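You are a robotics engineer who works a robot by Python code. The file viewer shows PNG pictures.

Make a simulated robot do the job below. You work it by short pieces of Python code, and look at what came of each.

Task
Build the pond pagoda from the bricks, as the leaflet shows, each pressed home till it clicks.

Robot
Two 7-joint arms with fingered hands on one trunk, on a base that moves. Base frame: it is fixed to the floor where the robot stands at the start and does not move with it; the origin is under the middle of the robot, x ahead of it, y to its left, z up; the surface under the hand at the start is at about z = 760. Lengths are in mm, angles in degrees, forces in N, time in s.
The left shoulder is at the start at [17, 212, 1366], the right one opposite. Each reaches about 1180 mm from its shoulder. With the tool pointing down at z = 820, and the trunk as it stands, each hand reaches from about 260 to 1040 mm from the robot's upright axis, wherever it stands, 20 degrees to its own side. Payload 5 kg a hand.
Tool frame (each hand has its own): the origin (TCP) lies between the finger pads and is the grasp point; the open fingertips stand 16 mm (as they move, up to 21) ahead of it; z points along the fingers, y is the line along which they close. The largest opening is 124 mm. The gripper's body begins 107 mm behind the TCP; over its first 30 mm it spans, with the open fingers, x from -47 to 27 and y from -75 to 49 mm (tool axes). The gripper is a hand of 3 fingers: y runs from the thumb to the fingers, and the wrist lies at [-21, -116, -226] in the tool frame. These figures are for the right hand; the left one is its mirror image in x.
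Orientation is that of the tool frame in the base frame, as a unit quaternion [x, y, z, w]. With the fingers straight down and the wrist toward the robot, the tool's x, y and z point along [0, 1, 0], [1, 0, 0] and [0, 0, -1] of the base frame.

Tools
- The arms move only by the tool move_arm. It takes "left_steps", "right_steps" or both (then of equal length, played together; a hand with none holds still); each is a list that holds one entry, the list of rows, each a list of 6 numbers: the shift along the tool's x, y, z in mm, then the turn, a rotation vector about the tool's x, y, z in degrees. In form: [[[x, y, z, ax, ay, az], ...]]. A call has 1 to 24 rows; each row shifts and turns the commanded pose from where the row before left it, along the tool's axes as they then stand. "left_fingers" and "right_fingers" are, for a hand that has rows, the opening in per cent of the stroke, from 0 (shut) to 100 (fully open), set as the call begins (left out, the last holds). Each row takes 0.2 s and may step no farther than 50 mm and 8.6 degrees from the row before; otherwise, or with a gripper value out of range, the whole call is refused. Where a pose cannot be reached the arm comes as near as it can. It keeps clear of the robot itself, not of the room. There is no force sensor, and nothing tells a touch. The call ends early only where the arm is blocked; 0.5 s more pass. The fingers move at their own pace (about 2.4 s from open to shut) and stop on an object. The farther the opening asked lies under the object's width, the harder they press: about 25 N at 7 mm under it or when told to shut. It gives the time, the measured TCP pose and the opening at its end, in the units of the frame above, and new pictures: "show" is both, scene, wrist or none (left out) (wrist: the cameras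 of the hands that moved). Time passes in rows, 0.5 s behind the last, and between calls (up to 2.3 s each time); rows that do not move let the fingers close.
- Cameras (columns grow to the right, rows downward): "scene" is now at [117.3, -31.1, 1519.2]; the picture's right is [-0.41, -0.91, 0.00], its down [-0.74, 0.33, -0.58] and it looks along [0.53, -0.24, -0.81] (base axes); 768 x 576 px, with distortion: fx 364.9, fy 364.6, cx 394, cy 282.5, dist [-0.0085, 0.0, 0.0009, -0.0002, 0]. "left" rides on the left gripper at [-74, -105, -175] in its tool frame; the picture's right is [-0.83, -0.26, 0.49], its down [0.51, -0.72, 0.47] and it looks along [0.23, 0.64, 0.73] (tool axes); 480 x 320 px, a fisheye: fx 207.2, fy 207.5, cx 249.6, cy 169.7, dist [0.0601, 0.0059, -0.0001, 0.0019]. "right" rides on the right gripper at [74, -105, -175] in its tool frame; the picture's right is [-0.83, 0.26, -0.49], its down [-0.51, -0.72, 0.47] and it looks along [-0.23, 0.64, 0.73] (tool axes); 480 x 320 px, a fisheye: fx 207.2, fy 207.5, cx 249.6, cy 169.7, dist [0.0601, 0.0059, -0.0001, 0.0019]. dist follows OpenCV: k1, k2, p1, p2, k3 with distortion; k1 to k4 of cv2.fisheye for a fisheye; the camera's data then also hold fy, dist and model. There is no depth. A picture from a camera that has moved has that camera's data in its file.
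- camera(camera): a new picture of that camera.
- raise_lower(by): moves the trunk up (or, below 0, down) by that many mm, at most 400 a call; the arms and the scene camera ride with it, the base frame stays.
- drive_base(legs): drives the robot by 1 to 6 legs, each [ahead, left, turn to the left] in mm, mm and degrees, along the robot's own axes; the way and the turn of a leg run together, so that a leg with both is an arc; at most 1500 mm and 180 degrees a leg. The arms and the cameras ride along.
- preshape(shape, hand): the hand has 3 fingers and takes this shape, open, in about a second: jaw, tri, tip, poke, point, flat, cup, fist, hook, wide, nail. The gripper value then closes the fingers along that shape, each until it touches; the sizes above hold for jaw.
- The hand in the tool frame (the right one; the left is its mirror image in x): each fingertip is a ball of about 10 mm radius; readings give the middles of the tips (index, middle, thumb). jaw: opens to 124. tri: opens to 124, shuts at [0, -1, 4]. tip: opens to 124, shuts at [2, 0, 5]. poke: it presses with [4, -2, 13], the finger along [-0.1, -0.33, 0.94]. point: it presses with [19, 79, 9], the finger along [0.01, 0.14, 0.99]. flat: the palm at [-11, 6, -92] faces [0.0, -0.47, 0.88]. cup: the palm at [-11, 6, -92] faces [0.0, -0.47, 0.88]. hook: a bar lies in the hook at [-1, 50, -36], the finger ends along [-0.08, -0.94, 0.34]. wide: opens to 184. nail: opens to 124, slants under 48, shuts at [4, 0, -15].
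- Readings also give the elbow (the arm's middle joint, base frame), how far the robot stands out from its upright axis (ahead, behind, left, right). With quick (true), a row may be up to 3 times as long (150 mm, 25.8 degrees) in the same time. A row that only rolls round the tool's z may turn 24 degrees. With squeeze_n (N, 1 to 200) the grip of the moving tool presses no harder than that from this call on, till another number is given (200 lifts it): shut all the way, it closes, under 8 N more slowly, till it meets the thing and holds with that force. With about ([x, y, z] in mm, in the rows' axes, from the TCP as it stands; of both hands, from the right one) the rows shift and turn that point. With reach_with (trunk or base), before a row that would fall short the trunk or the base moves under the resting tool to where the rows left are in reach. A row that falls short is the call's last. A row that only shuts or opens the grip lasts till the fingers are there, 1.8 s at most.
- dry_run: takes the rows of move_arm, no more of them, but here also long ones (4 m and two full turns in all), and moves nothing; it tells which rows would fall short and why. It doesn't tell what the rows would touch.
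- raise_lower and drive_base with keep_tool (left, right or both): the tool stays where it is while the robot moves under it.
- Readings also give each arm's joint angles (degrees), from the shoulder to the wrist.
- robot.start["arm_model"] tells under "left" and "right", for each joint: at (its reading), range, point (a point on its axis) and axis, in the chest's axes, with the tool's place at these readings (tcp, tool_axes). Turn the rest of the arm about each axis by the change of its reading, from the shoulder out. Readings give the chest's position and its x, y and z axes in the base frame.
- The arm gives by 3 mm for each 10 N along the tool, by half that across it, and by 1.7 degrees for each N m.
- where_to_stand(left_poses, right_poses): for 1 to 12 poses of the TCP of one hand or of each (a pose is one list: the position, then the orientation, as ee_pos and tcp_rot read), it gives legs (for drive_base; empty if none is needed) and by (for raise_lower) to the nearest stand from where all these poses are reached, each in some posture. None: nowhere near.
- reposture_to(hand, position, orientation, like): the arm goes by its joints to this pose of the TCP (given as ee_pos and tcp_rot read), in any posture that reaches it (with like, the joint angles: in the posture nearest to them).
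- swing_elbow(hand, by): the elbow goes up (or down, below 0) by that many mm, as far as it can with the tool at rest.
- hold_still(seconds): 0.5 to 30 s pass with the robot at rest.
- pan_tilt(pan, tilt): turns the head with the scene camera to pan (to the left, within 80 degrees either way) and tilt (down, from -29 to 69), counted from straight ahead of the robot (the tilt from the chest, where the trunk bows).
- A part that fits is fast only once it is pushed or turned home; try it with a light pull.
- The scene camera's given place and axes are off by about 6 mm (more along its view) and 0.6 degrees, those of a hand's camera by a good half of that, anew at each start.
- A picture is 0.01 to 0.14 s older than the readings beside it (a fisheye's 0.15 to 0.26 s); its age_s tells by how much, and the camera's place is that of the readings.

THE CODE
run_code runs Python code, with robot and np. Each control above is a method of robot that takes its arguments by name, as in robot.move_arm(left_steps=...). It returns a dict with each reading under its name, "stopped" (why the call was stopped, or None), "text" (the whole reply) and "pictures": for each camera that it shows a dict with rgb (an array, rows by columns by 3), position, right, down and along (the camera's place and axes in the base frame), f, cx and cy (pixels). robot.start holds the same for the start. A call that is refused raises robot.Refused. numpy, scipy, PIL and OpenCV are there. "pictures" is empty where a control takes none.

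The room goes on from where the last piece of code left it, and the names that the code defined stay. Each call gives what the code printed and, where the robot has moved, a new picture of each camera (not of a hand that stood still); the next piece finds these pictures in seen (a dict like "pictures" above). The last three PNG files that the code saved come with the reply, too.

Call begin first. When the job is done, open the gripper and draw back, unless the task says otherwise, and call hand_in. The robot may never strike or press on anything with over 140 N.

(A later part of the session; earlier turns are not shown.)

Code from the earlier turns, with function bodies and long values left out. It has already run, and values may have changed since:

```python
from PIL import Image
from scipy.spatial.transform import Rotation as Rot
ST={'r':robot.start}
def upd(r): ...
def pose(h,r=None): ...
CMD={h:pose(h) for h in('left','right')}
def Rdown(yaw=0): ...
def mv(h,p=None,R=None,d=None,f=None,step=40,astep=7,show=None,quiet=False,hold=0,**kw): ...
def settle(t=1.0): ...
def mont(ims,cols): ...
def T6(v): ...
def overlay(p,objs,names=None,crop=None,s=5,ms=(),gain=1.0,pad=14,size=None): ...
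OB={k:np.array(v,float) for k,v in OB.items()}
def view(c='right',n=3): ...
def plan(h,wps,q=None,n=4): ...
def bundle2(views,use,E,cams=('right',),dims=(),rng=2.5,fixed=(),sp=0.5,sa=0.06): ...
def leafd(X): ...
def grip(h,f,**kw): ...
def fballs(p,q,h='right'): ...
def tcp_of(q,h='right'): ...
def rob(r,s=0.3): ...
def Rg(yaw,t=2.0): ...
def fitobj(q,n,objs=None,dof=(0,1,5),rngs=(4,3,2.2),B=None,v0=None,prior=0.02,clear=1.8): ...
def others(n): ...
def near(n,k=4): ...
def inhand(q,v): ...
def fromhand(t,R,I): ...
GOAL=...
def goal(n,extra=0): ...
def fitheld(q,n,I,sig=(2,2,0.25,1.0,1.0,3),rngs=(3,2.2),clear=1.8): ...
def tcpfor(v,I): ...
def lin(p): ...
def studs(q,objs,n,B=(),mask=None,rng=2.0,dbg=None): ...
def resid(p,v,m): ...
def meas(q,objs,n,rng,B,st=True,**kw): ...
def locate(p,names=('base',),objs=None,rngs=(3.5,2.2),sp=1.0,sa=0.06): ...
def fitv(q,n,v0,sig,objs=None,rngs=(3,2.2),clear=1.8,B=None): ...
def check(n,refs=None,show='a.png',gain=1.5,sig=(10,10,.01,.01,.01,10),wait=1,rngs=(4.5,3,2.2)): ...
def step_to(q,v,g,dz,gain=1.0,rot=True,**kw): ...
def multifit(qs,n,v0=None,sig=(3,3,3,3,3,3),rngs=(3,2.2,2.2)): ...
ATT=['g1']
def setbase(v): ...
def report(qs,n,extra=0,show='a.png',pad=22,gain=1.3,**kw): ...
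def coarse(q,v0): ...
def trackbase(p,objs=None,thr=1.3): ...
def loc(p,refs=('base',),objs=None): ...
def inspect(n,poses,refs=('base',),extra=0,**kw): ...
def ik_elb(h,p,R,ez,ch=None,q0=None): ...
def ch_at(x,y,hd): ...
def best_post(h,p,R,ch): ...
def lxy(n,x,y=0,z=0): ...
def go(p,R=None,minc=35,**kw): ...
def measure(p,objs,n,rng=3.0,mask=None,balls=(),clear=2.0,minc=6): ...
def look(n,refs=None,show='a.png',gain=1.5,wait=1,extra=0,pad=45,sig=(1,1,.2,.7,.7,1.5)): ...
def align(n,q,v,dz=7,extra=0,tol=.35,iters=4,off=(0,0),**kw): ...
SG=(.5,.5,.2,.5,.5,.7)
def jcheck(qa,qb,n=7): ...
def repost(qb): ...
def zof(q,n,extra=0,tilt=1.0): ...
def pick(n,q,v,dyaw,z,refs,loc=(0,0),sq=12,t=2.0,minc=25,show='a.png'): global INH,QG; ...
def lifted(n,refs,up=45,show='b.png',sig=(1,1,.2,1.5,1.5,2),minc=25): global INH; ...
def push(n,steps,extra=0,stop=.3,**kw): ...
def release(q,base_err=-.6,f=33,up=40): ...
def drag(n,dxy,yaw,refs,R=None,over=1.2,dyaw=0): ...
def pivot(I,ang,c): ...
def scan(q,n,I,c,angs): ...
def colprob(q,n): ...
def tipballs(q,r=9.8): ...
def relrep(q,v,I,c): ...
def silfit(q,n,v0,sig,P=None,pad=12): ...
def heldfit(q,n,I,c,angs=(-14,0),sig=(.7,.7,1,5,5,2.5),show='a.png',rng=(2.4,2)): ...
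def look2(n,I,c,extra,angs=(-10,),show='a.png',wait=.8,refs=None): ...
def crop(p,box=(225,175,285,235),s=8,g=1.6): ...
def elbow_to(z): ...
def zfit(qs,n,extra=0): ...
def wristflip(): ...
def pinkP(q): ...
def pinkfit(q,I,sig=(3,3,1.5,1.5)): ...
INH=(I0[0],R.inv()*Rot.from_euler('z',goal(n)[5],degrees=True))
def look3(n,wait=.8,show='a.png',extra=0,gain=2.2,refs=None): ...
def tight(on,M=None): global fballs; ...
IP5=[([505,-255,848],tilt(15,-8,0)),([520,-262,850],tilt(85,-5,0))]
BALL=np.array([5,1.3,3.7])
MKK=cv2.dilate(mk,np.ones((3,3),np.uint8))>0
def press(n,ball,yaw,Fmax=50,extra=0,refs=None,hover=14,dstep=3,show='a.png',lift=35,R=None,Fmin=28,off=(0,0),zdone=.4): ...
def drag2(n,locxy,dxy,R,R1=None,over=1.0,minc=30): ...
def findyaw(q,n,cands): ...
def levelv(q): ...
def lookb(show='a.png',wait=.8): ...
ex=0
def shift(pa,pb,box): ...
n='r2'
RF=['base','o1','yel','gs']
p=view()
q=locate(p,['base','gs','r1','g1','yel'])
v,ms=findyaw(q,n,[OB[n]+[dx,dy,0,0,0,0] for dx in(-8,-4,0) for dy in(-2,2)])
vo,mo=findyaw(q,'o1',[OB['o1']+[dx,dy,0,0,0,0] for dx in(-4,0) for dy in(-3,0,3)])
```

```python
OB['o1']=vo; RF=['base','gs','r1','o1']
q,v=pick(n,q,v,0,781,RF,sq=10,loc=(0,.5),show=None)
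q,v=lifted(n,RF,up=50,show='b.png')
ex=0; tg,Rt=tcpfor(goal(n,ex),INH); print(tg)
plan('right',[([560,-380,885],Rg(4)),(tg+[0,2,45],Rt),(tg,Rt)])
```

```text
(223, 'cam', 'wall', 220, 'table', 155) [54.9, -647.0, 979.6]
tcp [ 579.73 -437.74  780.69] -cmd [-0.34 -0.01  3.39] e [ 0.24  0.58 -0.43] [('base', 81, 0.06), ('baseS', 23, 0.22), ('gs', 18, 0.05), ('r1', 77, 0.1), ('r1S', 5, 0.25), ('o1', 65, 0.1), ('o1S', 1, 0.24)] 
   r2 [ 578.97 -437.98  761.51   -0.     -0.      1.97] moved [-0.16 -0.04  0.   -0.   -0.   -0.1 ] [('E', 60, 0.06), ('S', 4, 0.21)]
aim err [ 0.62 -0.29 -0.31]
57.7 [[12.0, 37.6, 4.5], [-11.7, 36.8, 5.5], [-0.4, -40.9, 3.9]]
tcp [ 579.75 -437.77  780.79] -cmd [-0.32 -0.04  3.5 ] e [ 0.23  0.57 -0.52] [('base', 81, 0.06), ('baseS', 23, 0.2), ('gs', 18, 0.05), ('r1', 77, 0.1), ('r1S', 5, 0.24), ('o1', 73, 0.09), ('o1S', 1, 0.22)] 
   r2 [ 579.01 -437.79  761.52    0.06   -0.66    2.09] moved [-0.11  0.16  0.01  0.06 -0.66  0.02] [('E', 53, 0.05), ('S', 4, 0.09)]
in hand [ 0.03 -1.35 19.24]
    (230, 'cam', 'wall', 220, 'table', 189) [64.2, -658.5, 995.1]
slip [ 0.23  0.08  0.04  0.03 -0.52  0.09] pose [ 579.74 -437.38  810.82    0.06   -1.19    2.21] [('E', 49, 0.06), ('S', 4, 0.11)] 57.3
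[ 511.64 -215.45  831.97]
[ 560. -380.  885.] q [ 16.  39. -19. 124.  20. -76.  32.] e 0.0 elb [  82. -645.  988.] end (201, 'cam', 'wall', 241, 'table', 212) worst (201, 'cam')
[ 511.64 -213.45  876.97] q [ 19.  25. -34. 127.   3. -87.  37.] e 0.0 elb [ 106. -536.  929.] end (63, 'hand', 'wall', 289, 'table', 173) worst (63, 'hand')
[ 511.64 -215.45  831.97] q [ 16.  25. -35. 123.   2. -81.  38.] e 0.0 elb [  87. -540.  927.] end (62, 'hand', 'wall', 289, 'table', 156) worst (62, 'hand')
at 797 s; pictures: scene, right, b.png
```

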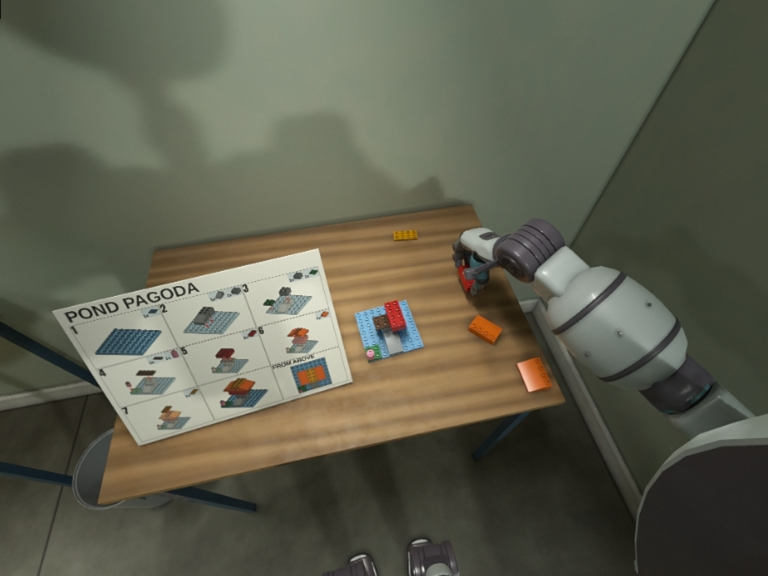

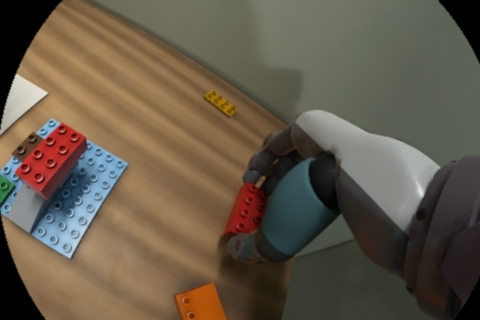

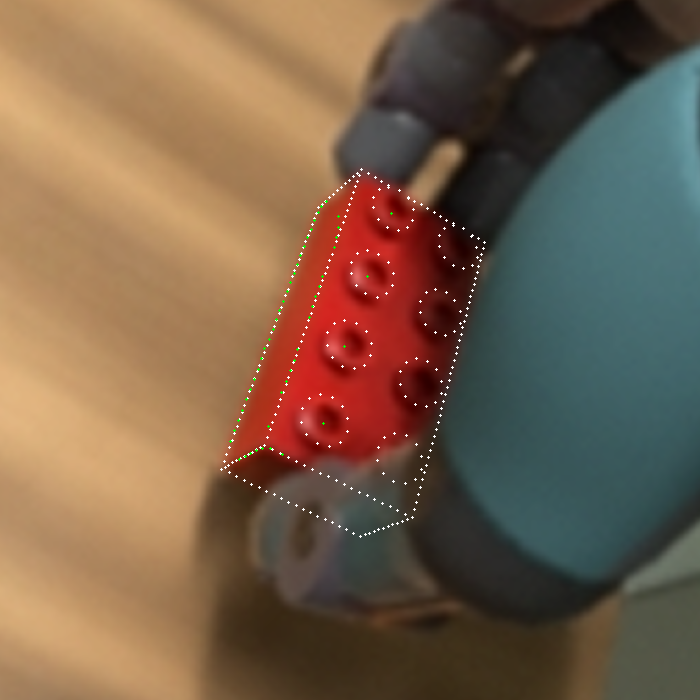

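```python
go([560,-380,885],Rg(4),step=20,quiet=True)
go(tg+[0,2,45],Rt,step=20,quiet=True)
q,v=look(n,extra=ex,sig=SG,show=None)
side=Rot.from_euler('z',OB['base'][5],degrees=True).apply([0,1.6,0])
step_to(q,v,goal(n,ex)+np.r_[side,0,0,0],25,rot=False); q,v=look(n,extra=ex,sig=SG)
```

```text
(201, 'cam', 'wall', 241, 'table', 213) [83.0, -644.1, 988.6]
    (63, 'hand', 'wall', 289, 'table', 175) [111.2, -537.3, 927.2]
tcp-cmd [-0.19 -0.92  1.07] e [ 0.71 -0.55  0.33] [('base', 29, 0.1), ('baseS', 16, 0.13), ('g1', 1, 0.11), ('gs', 11, 0.07), ('gsS', 1, 0.34), ('g2', 2, 0.17), ('green', 5, 0.07), ('greenS', 1, 0.32), ('pinkS', 1, 0.08), ('brown', 2, 0.47)] 
   slip [ 0.02 -0.05  0.01  0.39 -0.08 -0.21] [('E', 34, 0.05), ('S', 2, 0.33)] | OFF [-0.18  1.   46.09  0.3  -0.04 -0.29] w 57.3
tcp-cmd [-0.82 -0.14  2.32] e [ 0.7  -0.1  -0.09] [('base', 31, 0.14), ('baseS', 18, 0.16), ('gs', 14, 0.06), ('green', 4, 0.19), ('pinkS', 1, 0.16)] 
   slip [ 0.05  0.05 -0.01 -0.33  0.14 -0.99] [('E', 37, 0.06)] | OFF [-0.8   2.46 26.22 -0.44  0.32 -0.62] w 56.7
at 804 s; pictures: scene, right, a.png
```

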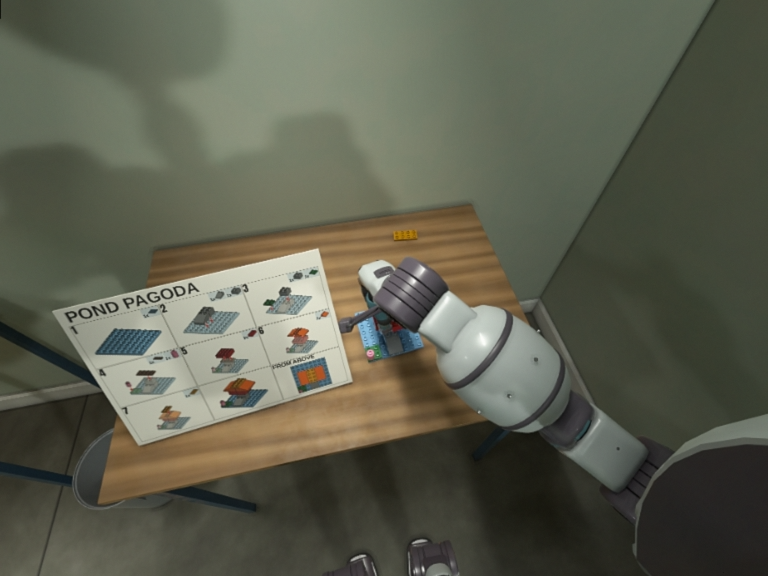

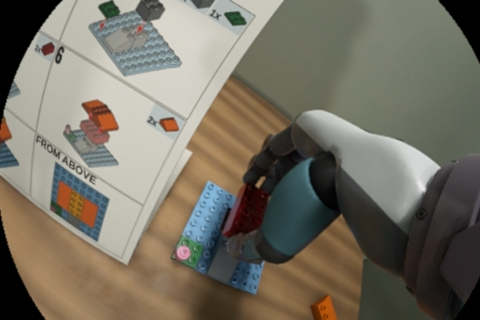

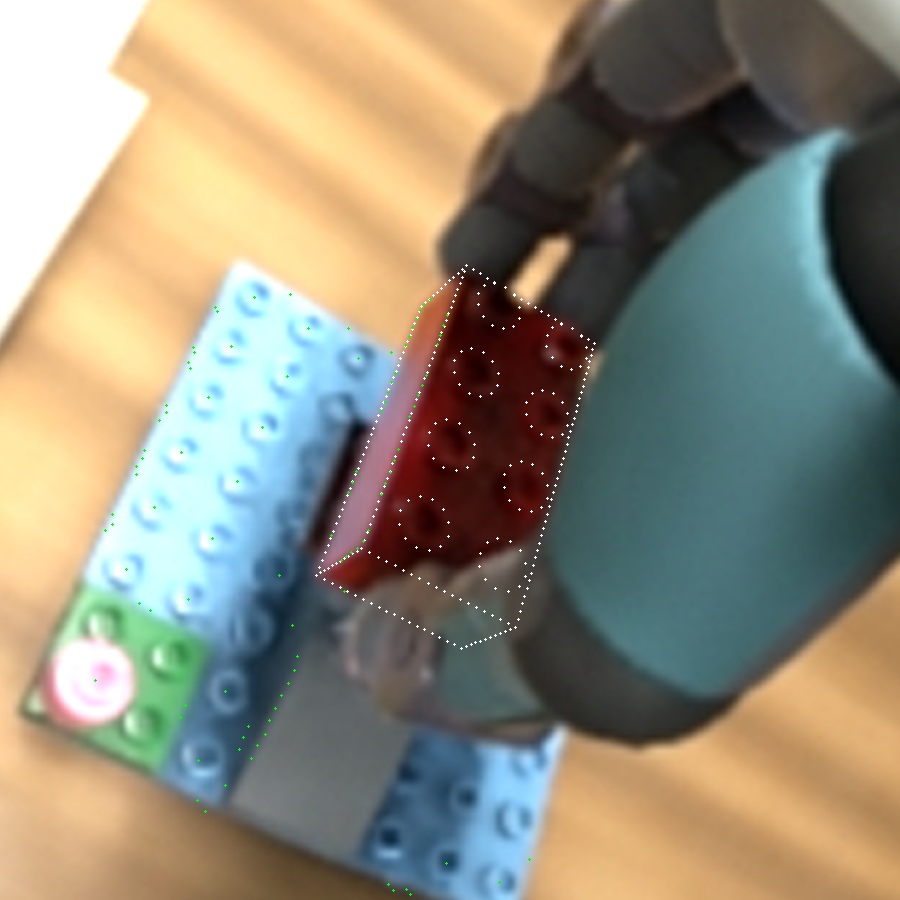

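```python
step_to(q,v,goal(n,ex)+np.r_[side,0,0,0],9.5,rot=False); q,v=look(n,extra=ex,sig=SG,show=None)
q,v=align(n,q,v,dz=6.5,extra=ex,sig=SG,tol=.5,off=(0,.2))
```

```text
tcp-cmd [-0.89 -0.76  1.46] e [-0.16  0.19 -0.  ] [('base', 40, 0.15), ('baseS', 18, 0.18), ('gs', 13, 0.06), ('green', 4, 0.2), ('pinkS', 1, 0.12)] 
   slip [-0.03 -0.42  0.   -0.16  0.15 -0.08] [('E', 26, 0.06)] | OFF [-0.31  0.5   8.66 -0.28  0.34  0.89] w 56.7
tcp-cmd [-1.08 -0.4   1.24] e [ 0.61  0.42 -0.19] [('base', 40, 0.15), ('baseS', 18, 0.16), ('gs', 13, 0.07), ('green', 4, 0.11), ('greenS', 1, 0.19), ('pinkS', 1, 0.13)] 
   slip [ 0.02 -0.35  0.   -0.25  0.16 -0.26] [('E', 26, 0.08)] | OFF [-0.09  0.62  6.28 -0.39  0.25 -0.13] w 56.7
at 807 s; pictures: scene, right, a.png
```

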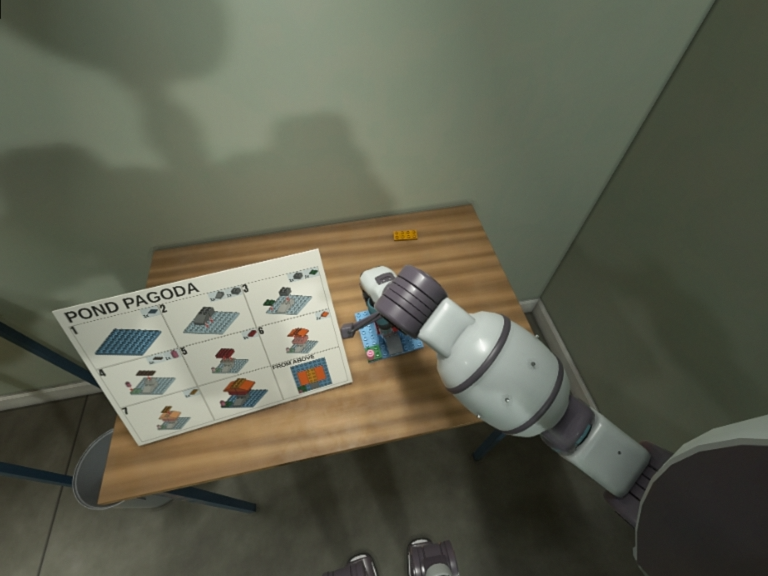

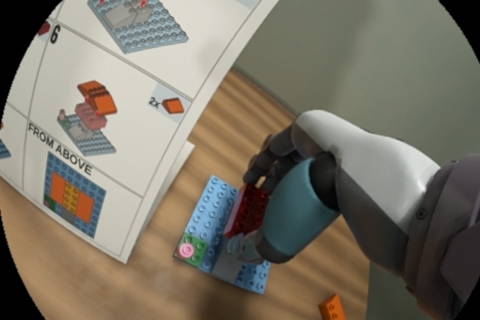

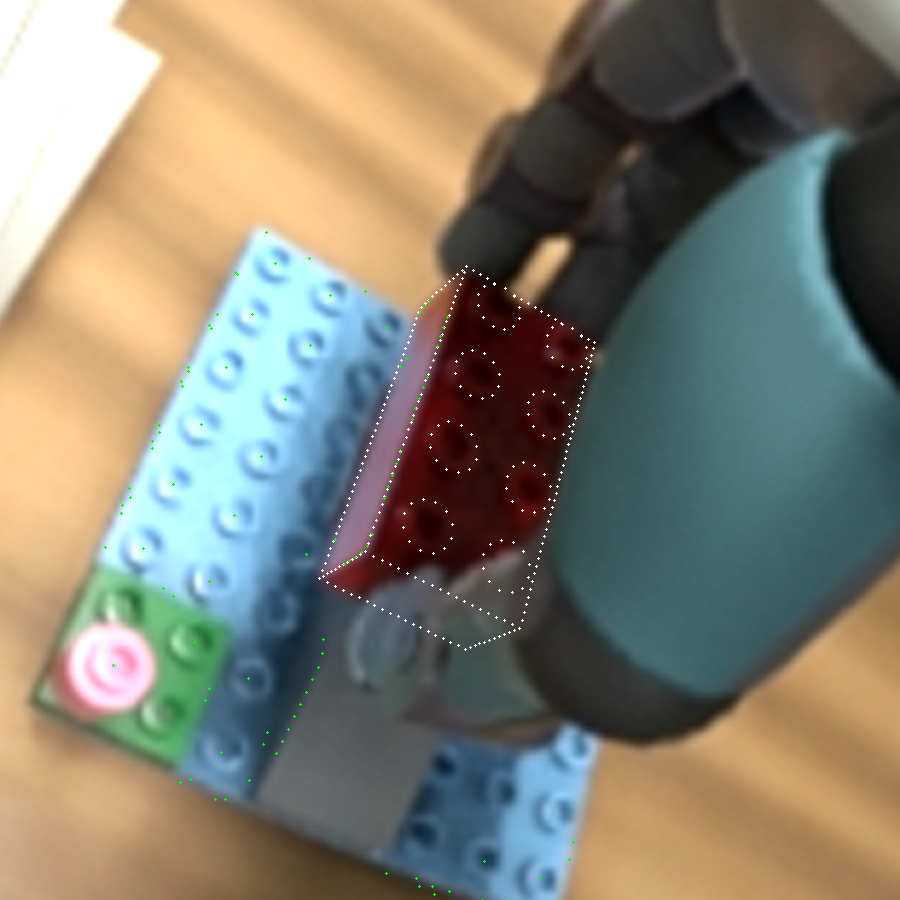

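```python
err0=tcp_of(q)[0]-CMD['right'][0]
mv('right',d=[0,-.3,-4.2],step=3,quiet=True); q,v=look(n,extra=ex,sig=SG,show=None); print('F',(tcp_of(q)[0]-CMD['right'][0]-err0)*3.33)
q,v=push(n,[1.5],extra=ex); print('F',(tcp_of(q)[0]-CMD['right'][0]-err0)*3.33, ST['r']['right_fingertips'])
```

```text
tcp-cmd [-0.75 -0.14  2.02] e [-0.15  0.18 -0.1 ] [('base', 40, 0.14), ('baseS', 15, 0.17), ('gs', 12, 0.1), ('green', 4, 0.09), ('greenS', 1, 0.07), ('pink', 1, 0.07), ('pinkS', 1, 0.06)] 
   slip [-0.03 -0.36  0.01 -0.01  0.13 -0.24] [('E', 25, 0.05)] | OFF [ 0.21  0.56  2.86 -0.2   0.1  -0.08] w 56.7
F [1.08 0.89 2.59]
tcp-cmd [-0.75 -0.14  3.19] e [-0.17  0.1  -0.03] [('base', 41, 0.14), ('baseS', 14, 0.17), ('gs', 13, 0.07), ('green', 4, 0.02), ('greenS', 1, 0.06), ('pinkS', 1, 0.06)] 
   slip [ 0.04 -0.41  0.02  0.02  0.11 -0.21] [('E', 24, 0.06)] | OFF [ 0.32  0.52  2.54 -0.13  0.   -0.05] w 56.5
F [1.08 0.88 6.49] [[12.3, 37.6, 5.0], [-11.7, 36.8, 5.5], [-0.4, -42.1, 4.6]]
at 810 s; pictures: scene, right, a.png
```

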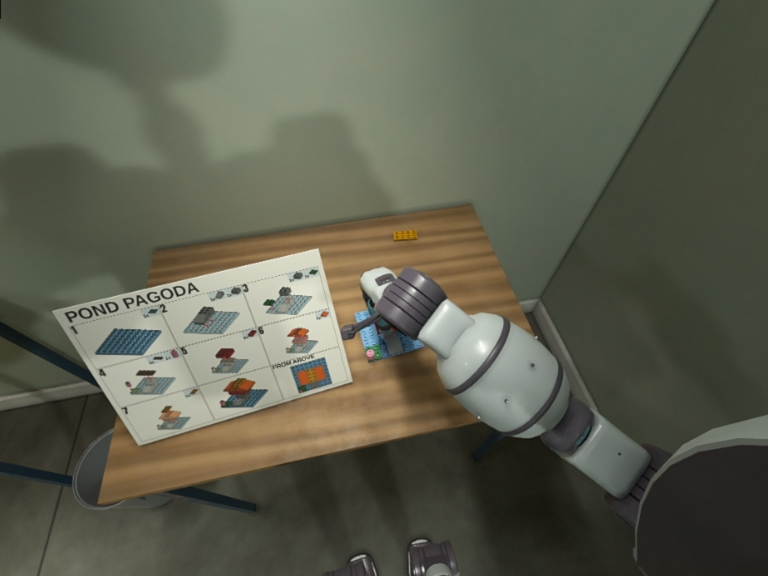

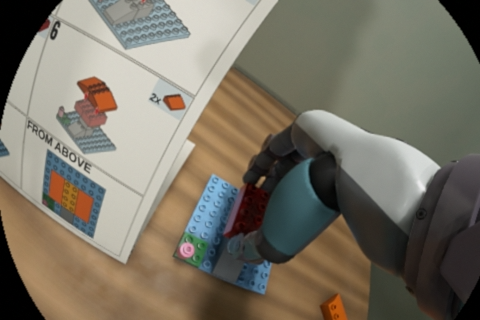

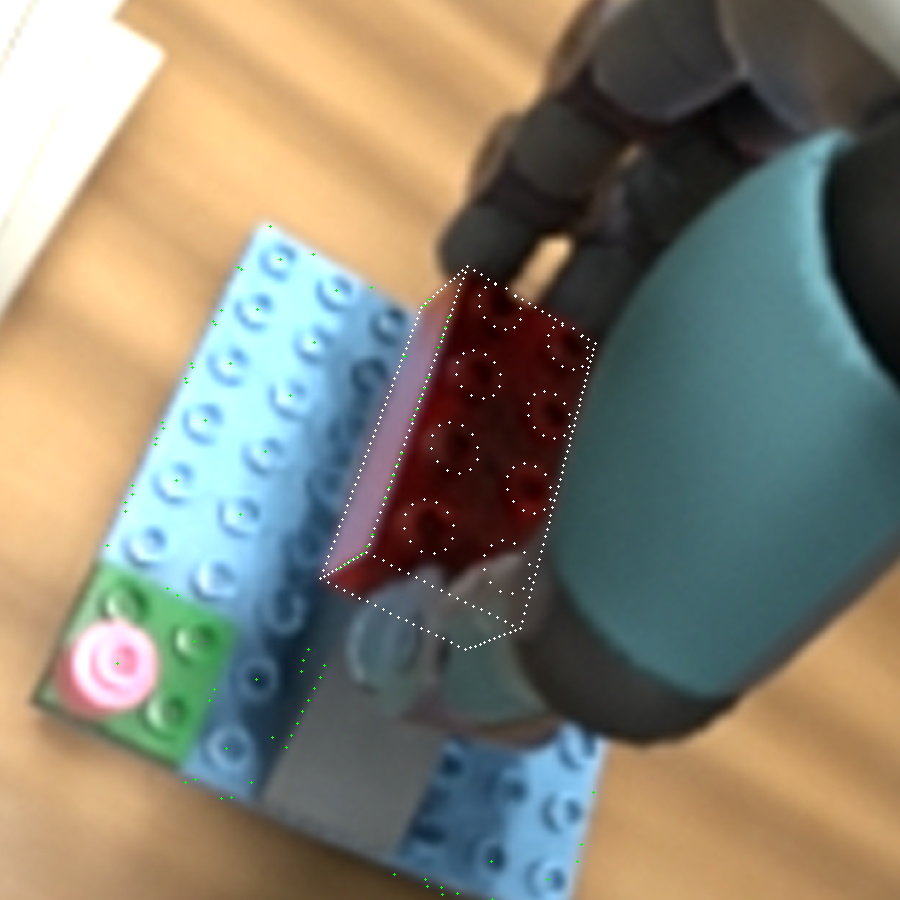

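```python
r=grip('right',0,squeeze_n=25)
for i in range(5):
    q,v=push(n,[2],extra=ex,show='a.png' if i==4 else None); F=(tcp_of(q)[0]-CMD['right'][0]-err0)*3.33; print('F',F)
    if F[2]>27: break
```

```text
tcp-cmd [-0.8  -0.15  5.12] e [-0.12 -0.09 -0.34] [('base', 41, 0.13), ('baseS', 16, 0.16), ('gs', 13, 0.06), ('green', 4, 0.12), ('pink', 1, 0.1), ('pinkS', 1, 0.1)] 
   slip [ 0.13 -0.27  0.02 -0.06  0.07 -0.65] [('E', 24, 0.05), ('S', 1, 0.3)] | OFF [ 0.3   0.65  2.47 -0.22  0.14 -0.45] w 54.6
F [ 0.93  0.86 12.9 ]
tcp-cmd [-0.91 -0.15  6.91] e [-0.39 -0.23 -0.35] [('base', 41, 0.15), ('baseS', 16, 0.13), ('gs', 13, 0.08), ('green', 4, 0.08), ('greenS', 1, 0.06), ('pink', 1, 0.12), ('pinkS', 1, 0.09)] 
   slip [ 0.13 -0.31  0.02 -0.03  0.05 -0.71] [('E', 25, 0.04)] | OFF [ 0.23  0.63  2.26 -0.15 -0.02 -0.55] w 54.6
F [ 0.56  0.84 18.86]
tcp-cmd [-0.77 -0.14  8.46] e [-0.45 -0.43 -0.24] [('base', 41, 0.14), ('baseS', 15, 0.12), ('gs', 13, 0.09), ('green', 4, 0.08), ('greenS', 1, 0.05), ('pink', 1, 0.11), ('pinkS', 1, 0.09)] 
   slip [ 0.09 -0.41  0.02 -0.05  0.07 -0.46] [('E', 25, 0.05)] | OFF [ 0.35  0.55  1.81 -0.15 -0.06 -0.37] w 54.7
F [ 1.01  0.89 24.04]
tcp-cmd [-0.75  0.12 10.47] e [-0.51 -0.37 -0.06] [('base', 41, 0.14), ('baseS', 15, 0.17), ('gs', 11, 0.09), ('green', 4, 0.07), ('greenS', 1, 0.08), ('pink', 1, 0.07), ('pinkS', 1, 0.07)] 
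   slip [ 0.14 -0.63  0.04 -0.02  0.03 -0.43] [('E', 25, 0.05), ('S', 1, 0.45)] | OFF [ 0.42  0.58  1.84 -0.1  -0.08 -0.31] w 54.8
F [ 1.1   1.74 30.72]
at 815 s; pictures: scene
```

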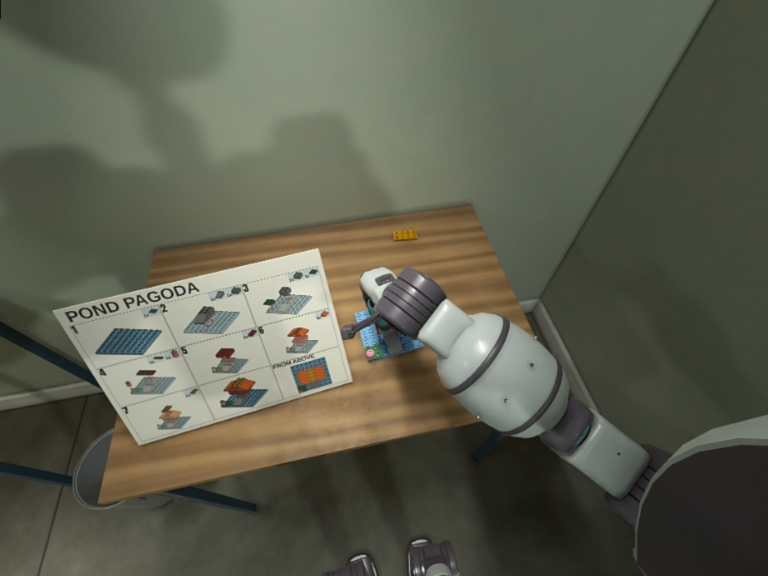

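```python
ez=(tcp_of(q)[0]-CMD['right'][0]-err0)[2]
mv('right',d=[0,0,ez-.8],step=2,quiet=True,hold=2)
grip('right',62); settle(.5); print(ST['r']['right_width']); mv('right',d=[0,0,12],step=3,quiet=True); mv('right',d=[0,0,38],step=10,quiet=True)
OB[n]=goal(n,ex)+[0,0,2.5,0,0,0]
go([540,-300,900],Rg(40),step=20,astep=5,quiet=True)
r=upd(robot.preshape(shape='poke',hand='right')); r=grip('right',0,squeeze_n=200); r=settle(.5); print(r['right_fingertips'])
IP7=[([500,-275,880],IP5[0][1]),([545,-285,875],IP5[1][1])]
plan('right',IP7)
qs,vs=inspect([ 'r1',n],IP7,refs=['base'],extra=ex); zfit(qs,n,ex); zfit(qs,'r1',0)
```

```text
76.2
    (126, 'fing', 'wall', 250, 'table', 240) [133.0, -674.1, 1026.1]
[[5.5, 0.6, 4.5], [-13.3, -3.6, -55.6], [7.2, -4.8, -49.4]]
[ 500. -275.  880.] q [ 10.  33. -25. 131.  11. -71.  27.] e 0.0 elb [  41. -606.  956.] end (117, 'fing', 'wall', 305, 'table', 187) worst (117, 'fing')
[ 545. -285.  875.] q [ 34.  43. -34. 106.  80. -72. -51.] e 0.0 elb [ 187. -664. 1040.] end (82, 'fing', 'wall', 261, 'table', 221) worst (82, 'fing')
   plate moved [-2.17  0.45 -0.07] (np.int64(17), 21)
[(array([ 0.12, -0.02, -0.12]), [('base', 32, 0.11), ('baseS', 22, 0.12)]), (array([-1.11, -0.8 , -0.25]), [('base', 38, 0.04), ('baseS', 24, 0.13)])]
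r1 off goal [ 0.14 -0.38 -0.38 -1.45  0.06 -0.16] [(13, 0.2), (8, 0.13), (22, 0.2), (8, 0.22)]
r2 off goal [ 0.43  0.32  2.97 -0.71 -0.59 -0.55] [(10, 0.15), (8, 0.17), (16, 0.11), (8, 0.08)]
   r2 z over home 2.97 [(15, 0.1), (8, 0.24)]
   r2 z over home 3.75 [(15, 0.1), (8, 0.11)]
   r1 z over home -0.09 [(17, 0.21), (8, 0.17)]
   r1 z over home -0.03 [(25, 0.2), (8, 0.26)]
at 833 s; pictures: scene, right, a.png
```

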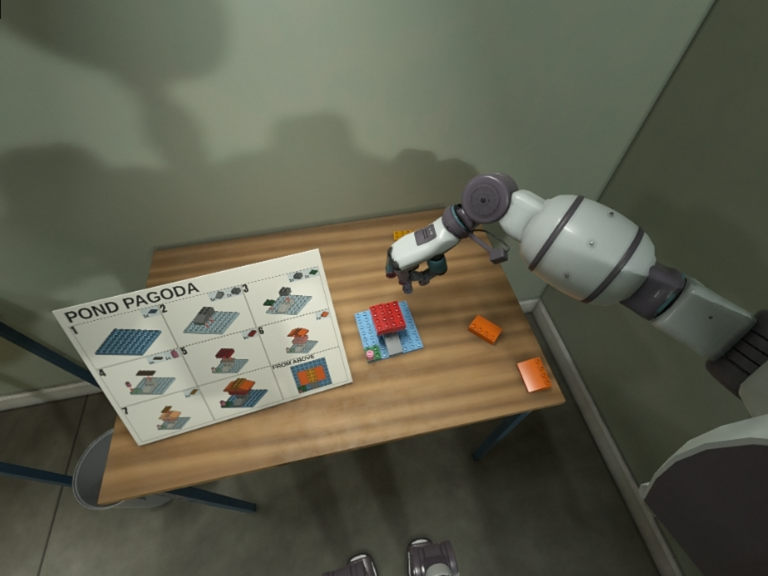

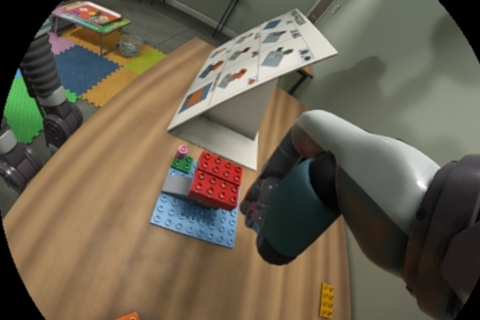

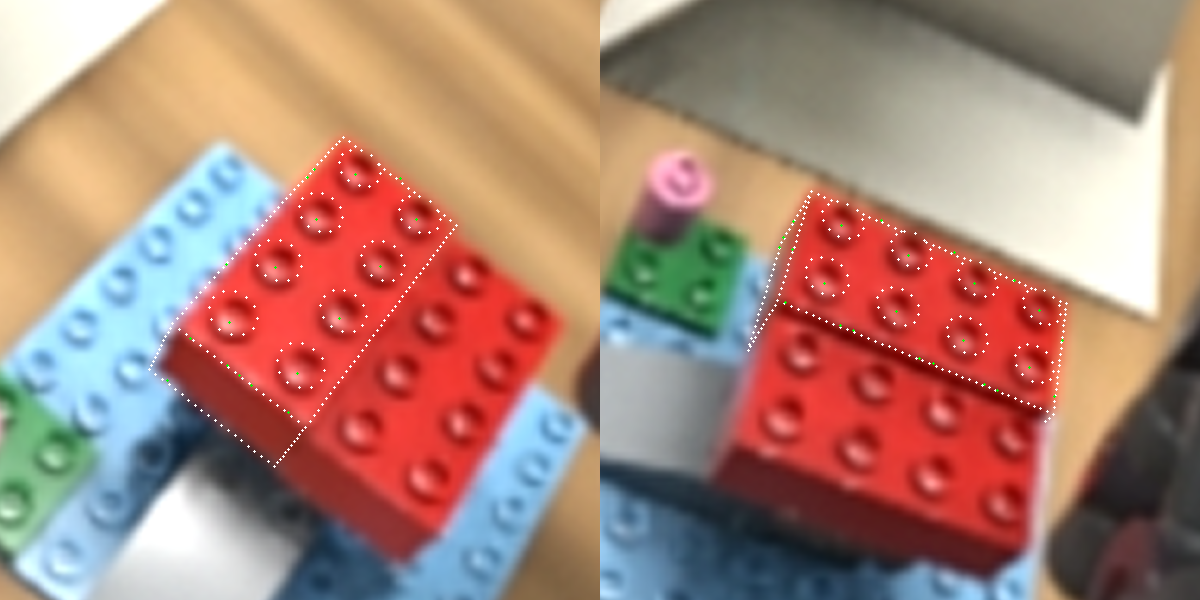

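```python
def press2(n,ball,yaw,Fmax=40,extra=0,refs=None,hover=14,dstep=3,lift=35,R=None,Fmin=28,zdone=.5,show='a.png'):
    R=R or Rdown(yaw); refs=refs or ['base']+[k for k in ATT if k!=n]
    def tgt():
        g=goal(n,extra); g[2]=OB[n][2]; t,Rb=T6(g); return t+Rb.apply(ball)-R.apply(BALL)
    tight(True,MKK); ims=[]
    try:
        go(tgt()+[0,0,hover],R,step=10,quiet=True,minc=25)
        settle(1); p=view(n=2); trackbase(p,thr=1.5); q=locate(p,refs,sp=1.5); err=tcp_of(q)[0]-CMD['right'][0]
        mv('right',tgt()+[0,0,4]-err,step=5,quiet=True)
        for i in range(4):
            settle(.8); q=locate(view(n=2),refs,sp=1.5); t=tcp_of(q)[0]; err=t-CMD['right'][0]; e=t-tgt()-[0,0,4]; print('aim err',e,'e',q['e'][:3])
            if np.abs(e[:2]).max()<.7 or i==3: break
            mv('right',d=-e*.75,quiet=True)
        z0=tgt()[2]-(OB[n][2]-goal(n)[2]); e0=pose('right')[0]-CMD['right'][0]; off=t-pose('right')[0]; tip0=np.array(q['r']['right_fingertips'][0]); ims.append(crop(q,(170,150,300,280),s=3,g=1.3))
        mv('right',d=[0,0,-5-e[2]],step=4,quiet=True); hist=[]
        while True:
            settle(.6); p=view(n=2); t,Rm=pose('right'); F=(t-CMD['right'][0]-e0)[2]*3.33; tip=np.array(p['r']['right_fingertips'][0]); dt=R.apply(tip-tip0)
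            fo=t[2]+off[2]-z0+dt[2]; lat=(t+off-tgt()+dt)[:2]
            print('F',round(F),'tip over home',round(fo,2),'bend',tip-tip0,'lat',lat); hist.append((F,fo)); ims.append(crop(p,(170,150,300,280),s=3,g=1.3))
            if fo<zdone and F>Fmin: break
            if F+dstep*3.33>Fmax+4 or len(hist)>16: break
            if np.abs(lat).max()>9: print('finger slid'); break
            mv('right',d=[0,0,-dstep],step=4,quiet=True)
        mv('right',d=[0,0,F/3.33+7+max(0,-dt[2]*-1)],step=2,quiet=True); mv('right',d=[0,0,lift],step=12,quiet=True)
        if show: Image.fromarray(mont(ims[:12],4)).save(show)
    finally: tight(False)
    return hist
OB[n]=goal(n,ex)+[0,0,3.1,0,0,0]
plan('right',[([515,-225,875],Rdown(35)),([508,-218,845],Rdown(35))])
go([515,-225,878],Rdown(35),step=15,astep=6,quiet=True)
h=press2(n,[0,0,19.2+9],35,Fmax=42,extra=ex)
```

```text
[ 515. -225.  875.] q [ 25.  36. -35. 124.  30. -73.  15.] e 0.0 elb [ 140. -620.  983.] end (56, 'fing', 'wall', 295, 'table', 207) worst (56, 'fing')
[ 508. -218.  845.] q [ 23.  35. -37. 122.  28. -70.  14.] e 0.0 elb [ 126. -614.  975.] end (53, 'fing', 'wall', 302, 'table', 188) worst (53, 'fing')
    (55, 'fing', 'wall', 289, 'table', 206) [152.6, -634.8, 1002.5]
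    (51, 'fing', 'wall', 293, 'table', 198) [149.2, -630.5, 993.2]
aim err [-1.07 -0.07 -0.41] e [-0.97 -0.25 -0.25]
aim err [-0.01 -0.24 -0.38] e [-1.17 -0.51 -0.62]
F 12 tip over home 5.62 bend [0. 0. 0.] lat [-0.01 -1.74]
F 13 tip over home 3.72 bend [-1.5  0.5 -0.6] lat [ 1.76 -1.79]
F 23 tip over home 3.52 bend [-1.5  0.5 -0.6] lat [ 1.56 -0.49]
F 28 tip over home 3.52 bend [ 0.  -0.6 -2.1] lat [0.99 0.71]
F 39 tip over home 3.02 bend [-0.3 -1.  -1.1] lat [-0.26 -2.16]
at 849 s; pictures: scene, right, a.png
```

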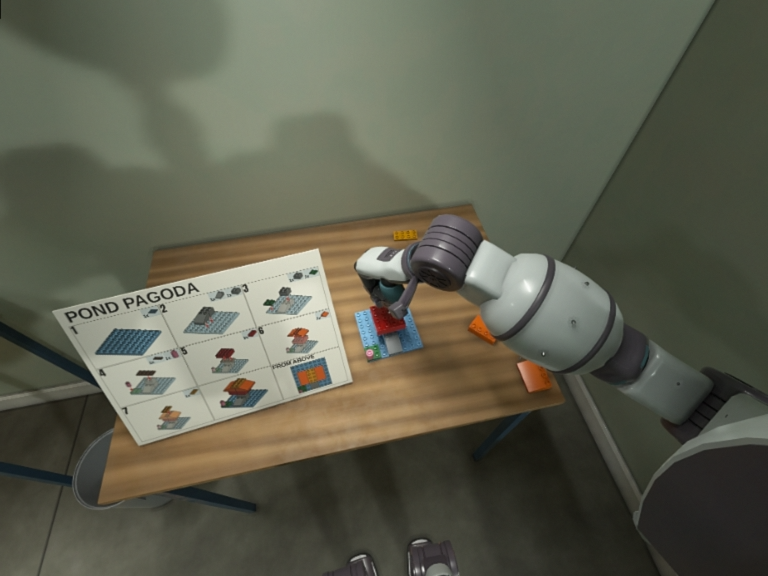

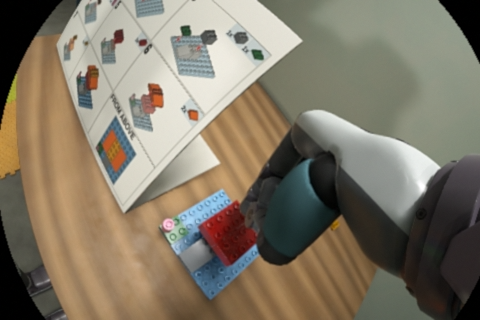

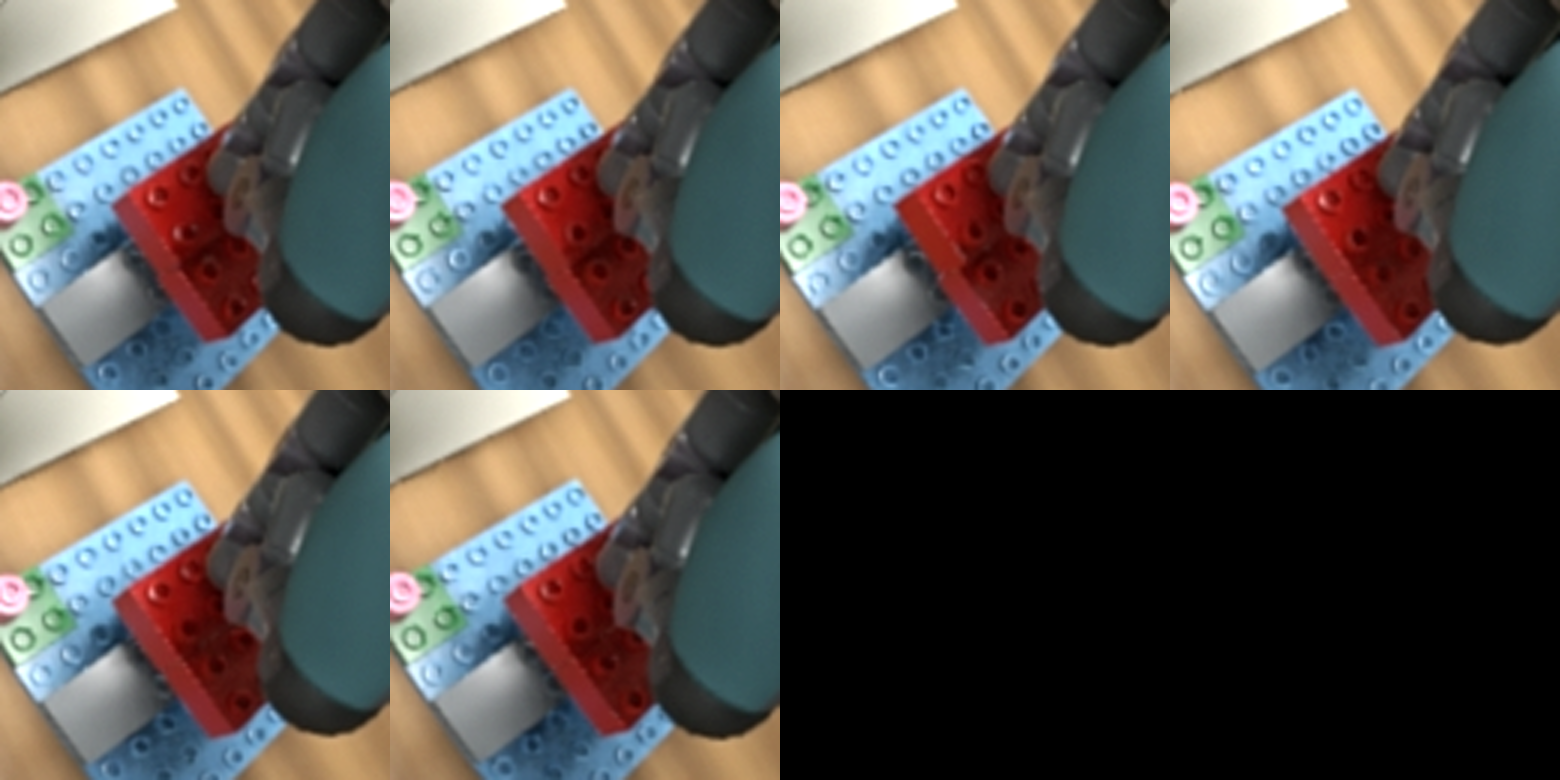

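```python
OB[n]=goal(n,ex); ATT.append(n)
qs,vs=inspect(['r1',n],IP7,refs=['base'],extra=ex); zfit(qs,n,ex); zfit(qs,'r1',0); print(OB['base'])
```

```text
plate moved [ 2.47  1.15 -0.47] (np.int64(12), 18)
[(array([ 0.01, -0.05, -0.35]), [('base', 32, 0.1), ('baseS', 21, 0.12)]), (array([-0.73,  0.49,  0.26]), [('base', 39, 0.09), ('baseS', 24, 0.16)])]
r1 off goal [ 0.92 -0.29 -0.8  -1.64 -0.77 -0.1 ] [(14, 0.3), (8, 0.12), (15, 0.15), (8, 0.11)]
r2 off goal [ 0.23  0.37 -0.56  0.38 -0.02 -0.23] [(10, 0.22), (8, 0.16), (10, 0.04), (8, 0.09)]
   r2 z over home -0.19 [(11, 0.24), (8, 0.19)]
   r2 z over home -0.32 [(9, 0.06), (8, 0.13)]
   r1 z over home 0.35 [(16, 0.09), (8, 0.18)]
   r1 z over home -0.25 [(20, 0.13), (8, 0.22)]
[ 512.51 -229.88  761.51    0.      0.      4.93]
at 855 s; pictures: scene, right, a.png
```

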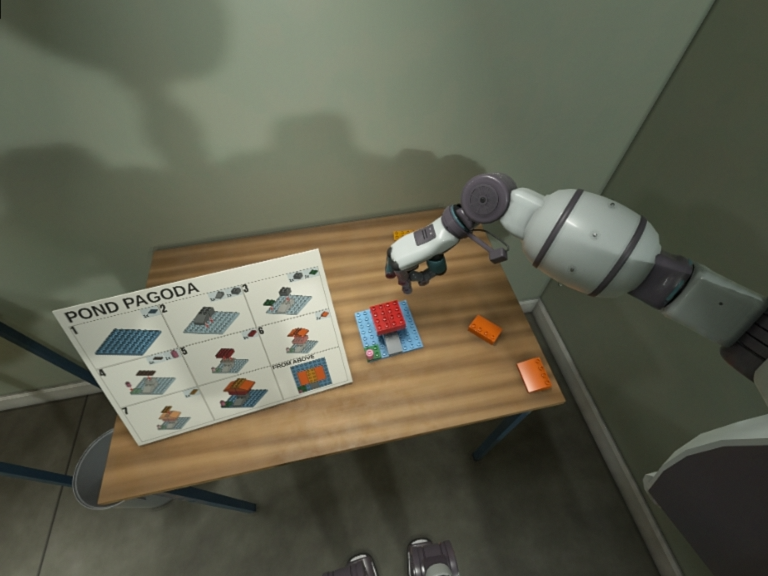

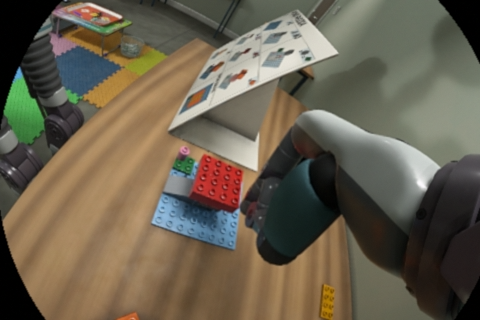

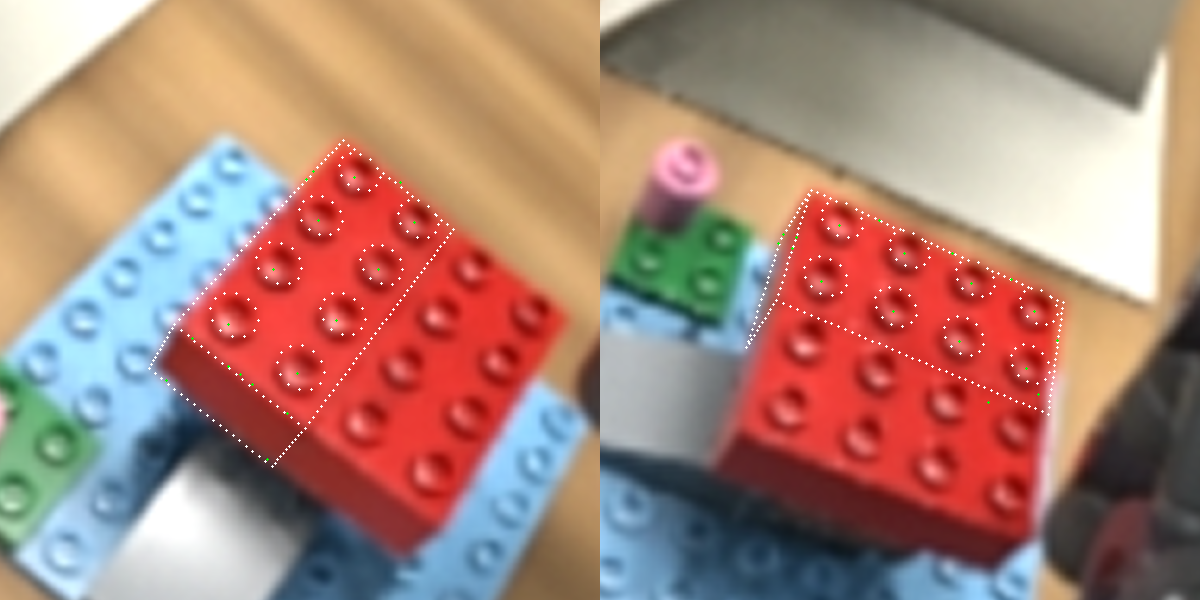

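```python
n='o1'; print(GOAL['o1'],GOAL['o2'],OB['o1'],OB['o2'])
go([520,-380,890],Rg(55),step=25,astep=6,quiet=True)
r=upd(robot.preshape(shape='tri',hand='right')); r=grip('right',64,squeeze_n=12)
pg=lxy(n,7.5,0); R=Rg(OB[n][5]-90)
plan('right',[(np.r_[pg[:2],860],R),(np.r_[pg[:2],779],R)])
go(np.r_[pg[:2],860],R,step=25,quiet=True); go(np.r_[pg[:2],815],R,step=12,quiet=True)
RF=['base','gs','r1','r2','green']
q,v,k=check(n,refs=RF)
```

```text
(0, -24, 70.39999999999999, 90) (0, 24, 70.39999999999999, -90) [ 467.59 -449.88  761.51   -0.      0.    132.24] [ 344.4  -511.17  761.51    0.      0.    -90.62]
    (181, 'fing', 'wall', 153, 'table', 291) [128.0, -771.6, 1156.6]
[ 462.55 -444.33  860.  ] q [ 17.  75. -38. 123.  58. -35.   3.] e 0.0 elb [  62. -810. 1223.] end (252, 'fing', 'wall', 115, 'table', 263) worst (200, 'fing')
[ 462.55 -444.33  779.  ] q [ 15.  69. -41. 115.  54. -31.  -2.] e 0.0 elb [  60. -791. 1171.] end (255, 'fing', 'wall', 134, 'table', 182) worst (252, 'fing')
    (250, 'fing', 'wall', 114, 'table', 268) [63.9, -814.9, 1223.2]
    (252, 'fing', 'wall', 124, 'table', 223) [61.7, -799.9, 1195.4]
tcp [ 461.74 -444.1   817.74] -cmd [-0.81  0.24  2.74] e [-0.2   0.81  0.62] [('base', 22, 0.1), ('baseS', 26, 0.13), ('gs', 9, 0.14), ('gsS', 2, 0.18), ('r1', 27, 0.11), ('r1S', 8, 0.16), ('r2', 10, 0.11), ('r2S', 8, 0.12), ('greenS', 3, 0.16)] 
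   o1 [ 470.12 -452.63  761.51    0.      0.    131.55] moved [ 2.53 -2.74 -0.    0.   -0.   -0.7 ] [('E', 56, 0.32), ('S', 4, 0.76)]
at 864 s; pictures: scene, right, a.png
```

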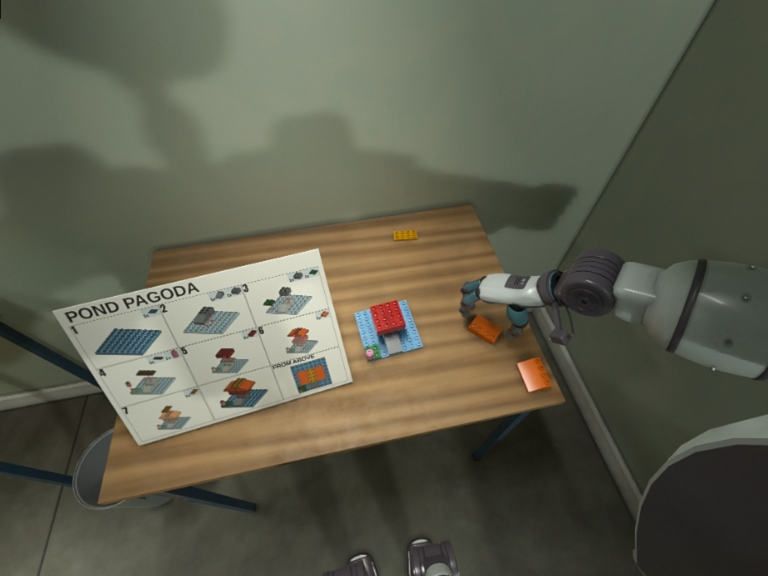

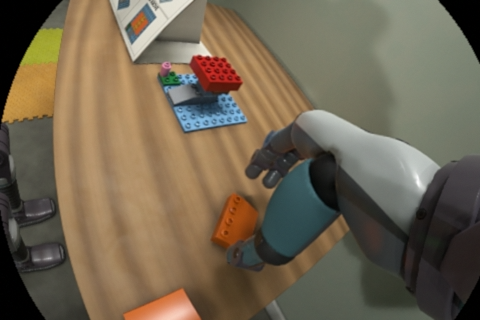

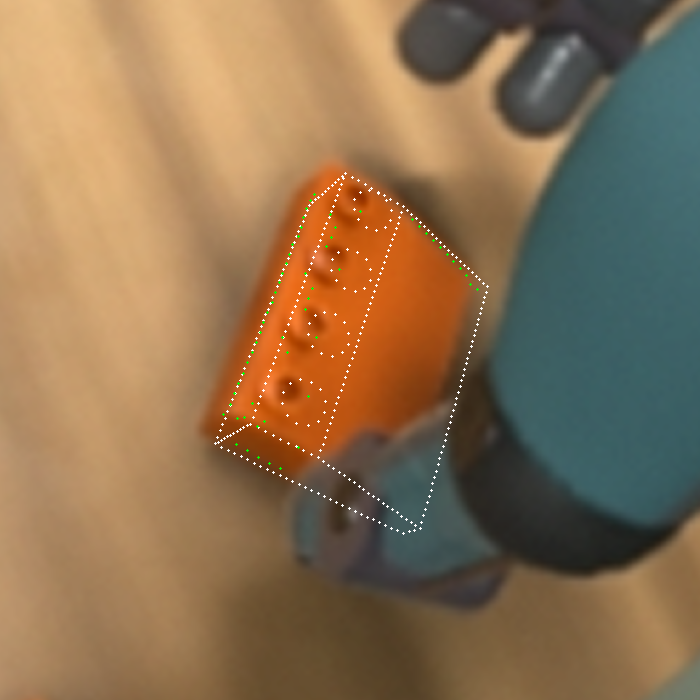

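```python
def bestfit(q,n,v0,sig=(10,10,.01,.01,.01,10),dd=(-3,0,3),rngs=(3,2.2,2.2)):
    best=None
    for dx in dd:
      for dy in dd:
        v,ms,st=fitv(q,n,v0+[dx,dy,0,0,0,0],sig,rngs=rngs)
        sc=sum((m['w'].repeat(2 if 'si' in m else 1)*np.exp(-(resid(q,v,m)/.3)**2)).sum()*(2 if 'si' in m else 1) for m in ms)
        if best is None or sc>best[0]: best=(sc,v,ms,st)
    print('best',round(best[0],1),best[1],best[3]); return best[1],best[2]
def check2(n,refs,show='a.png',wait=1,gain=1.4,**kw):
    if wait: settle(wait)
    q=locate(view(),refs); print('tcp-cmd',tcp_of(q)[0]-CMD['right'][0],'e',q['e'][:3],q['stat']); v,ms=bestfit(q,n,OB[n],**kw)
    if show: Image.fromarray(overlay(q,{**OB,n:v},[n],size=700,pad=25,ms=ms,gain=gain)).save(show)
    return q,v
elbow_to(1040)
q,v=check2(n,RF)
```

```text
elbow [-2.8, 48.8, -6.2, 119.3, 56.9, -55.1, -19.7] [-25.1, -715.9, 1045.4] [-0.15 -1.27  2.6 ]
tcp-cmd [-0.72  0.77  3.07] e [-1.05  1.21  0.16] [('base', 22, 0.1), ('baseS', 27, 0.13), ('gs', 9, 0.17), ('gsS', 1, 0.07), ('r1', 27, 0.13), ('r1S', 8, 0.15), ('r2', 10, 0.11), ('r2S', 8, 0.19), ('greenS', 3, 0.2)]
best 44.2 [ 467.08 -448.7   761.51   -0.      0.    131.75] [('E', 64, 0.08), ('S', 4, 0.28)]
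at 867 s; pictures: scene, a.png
```

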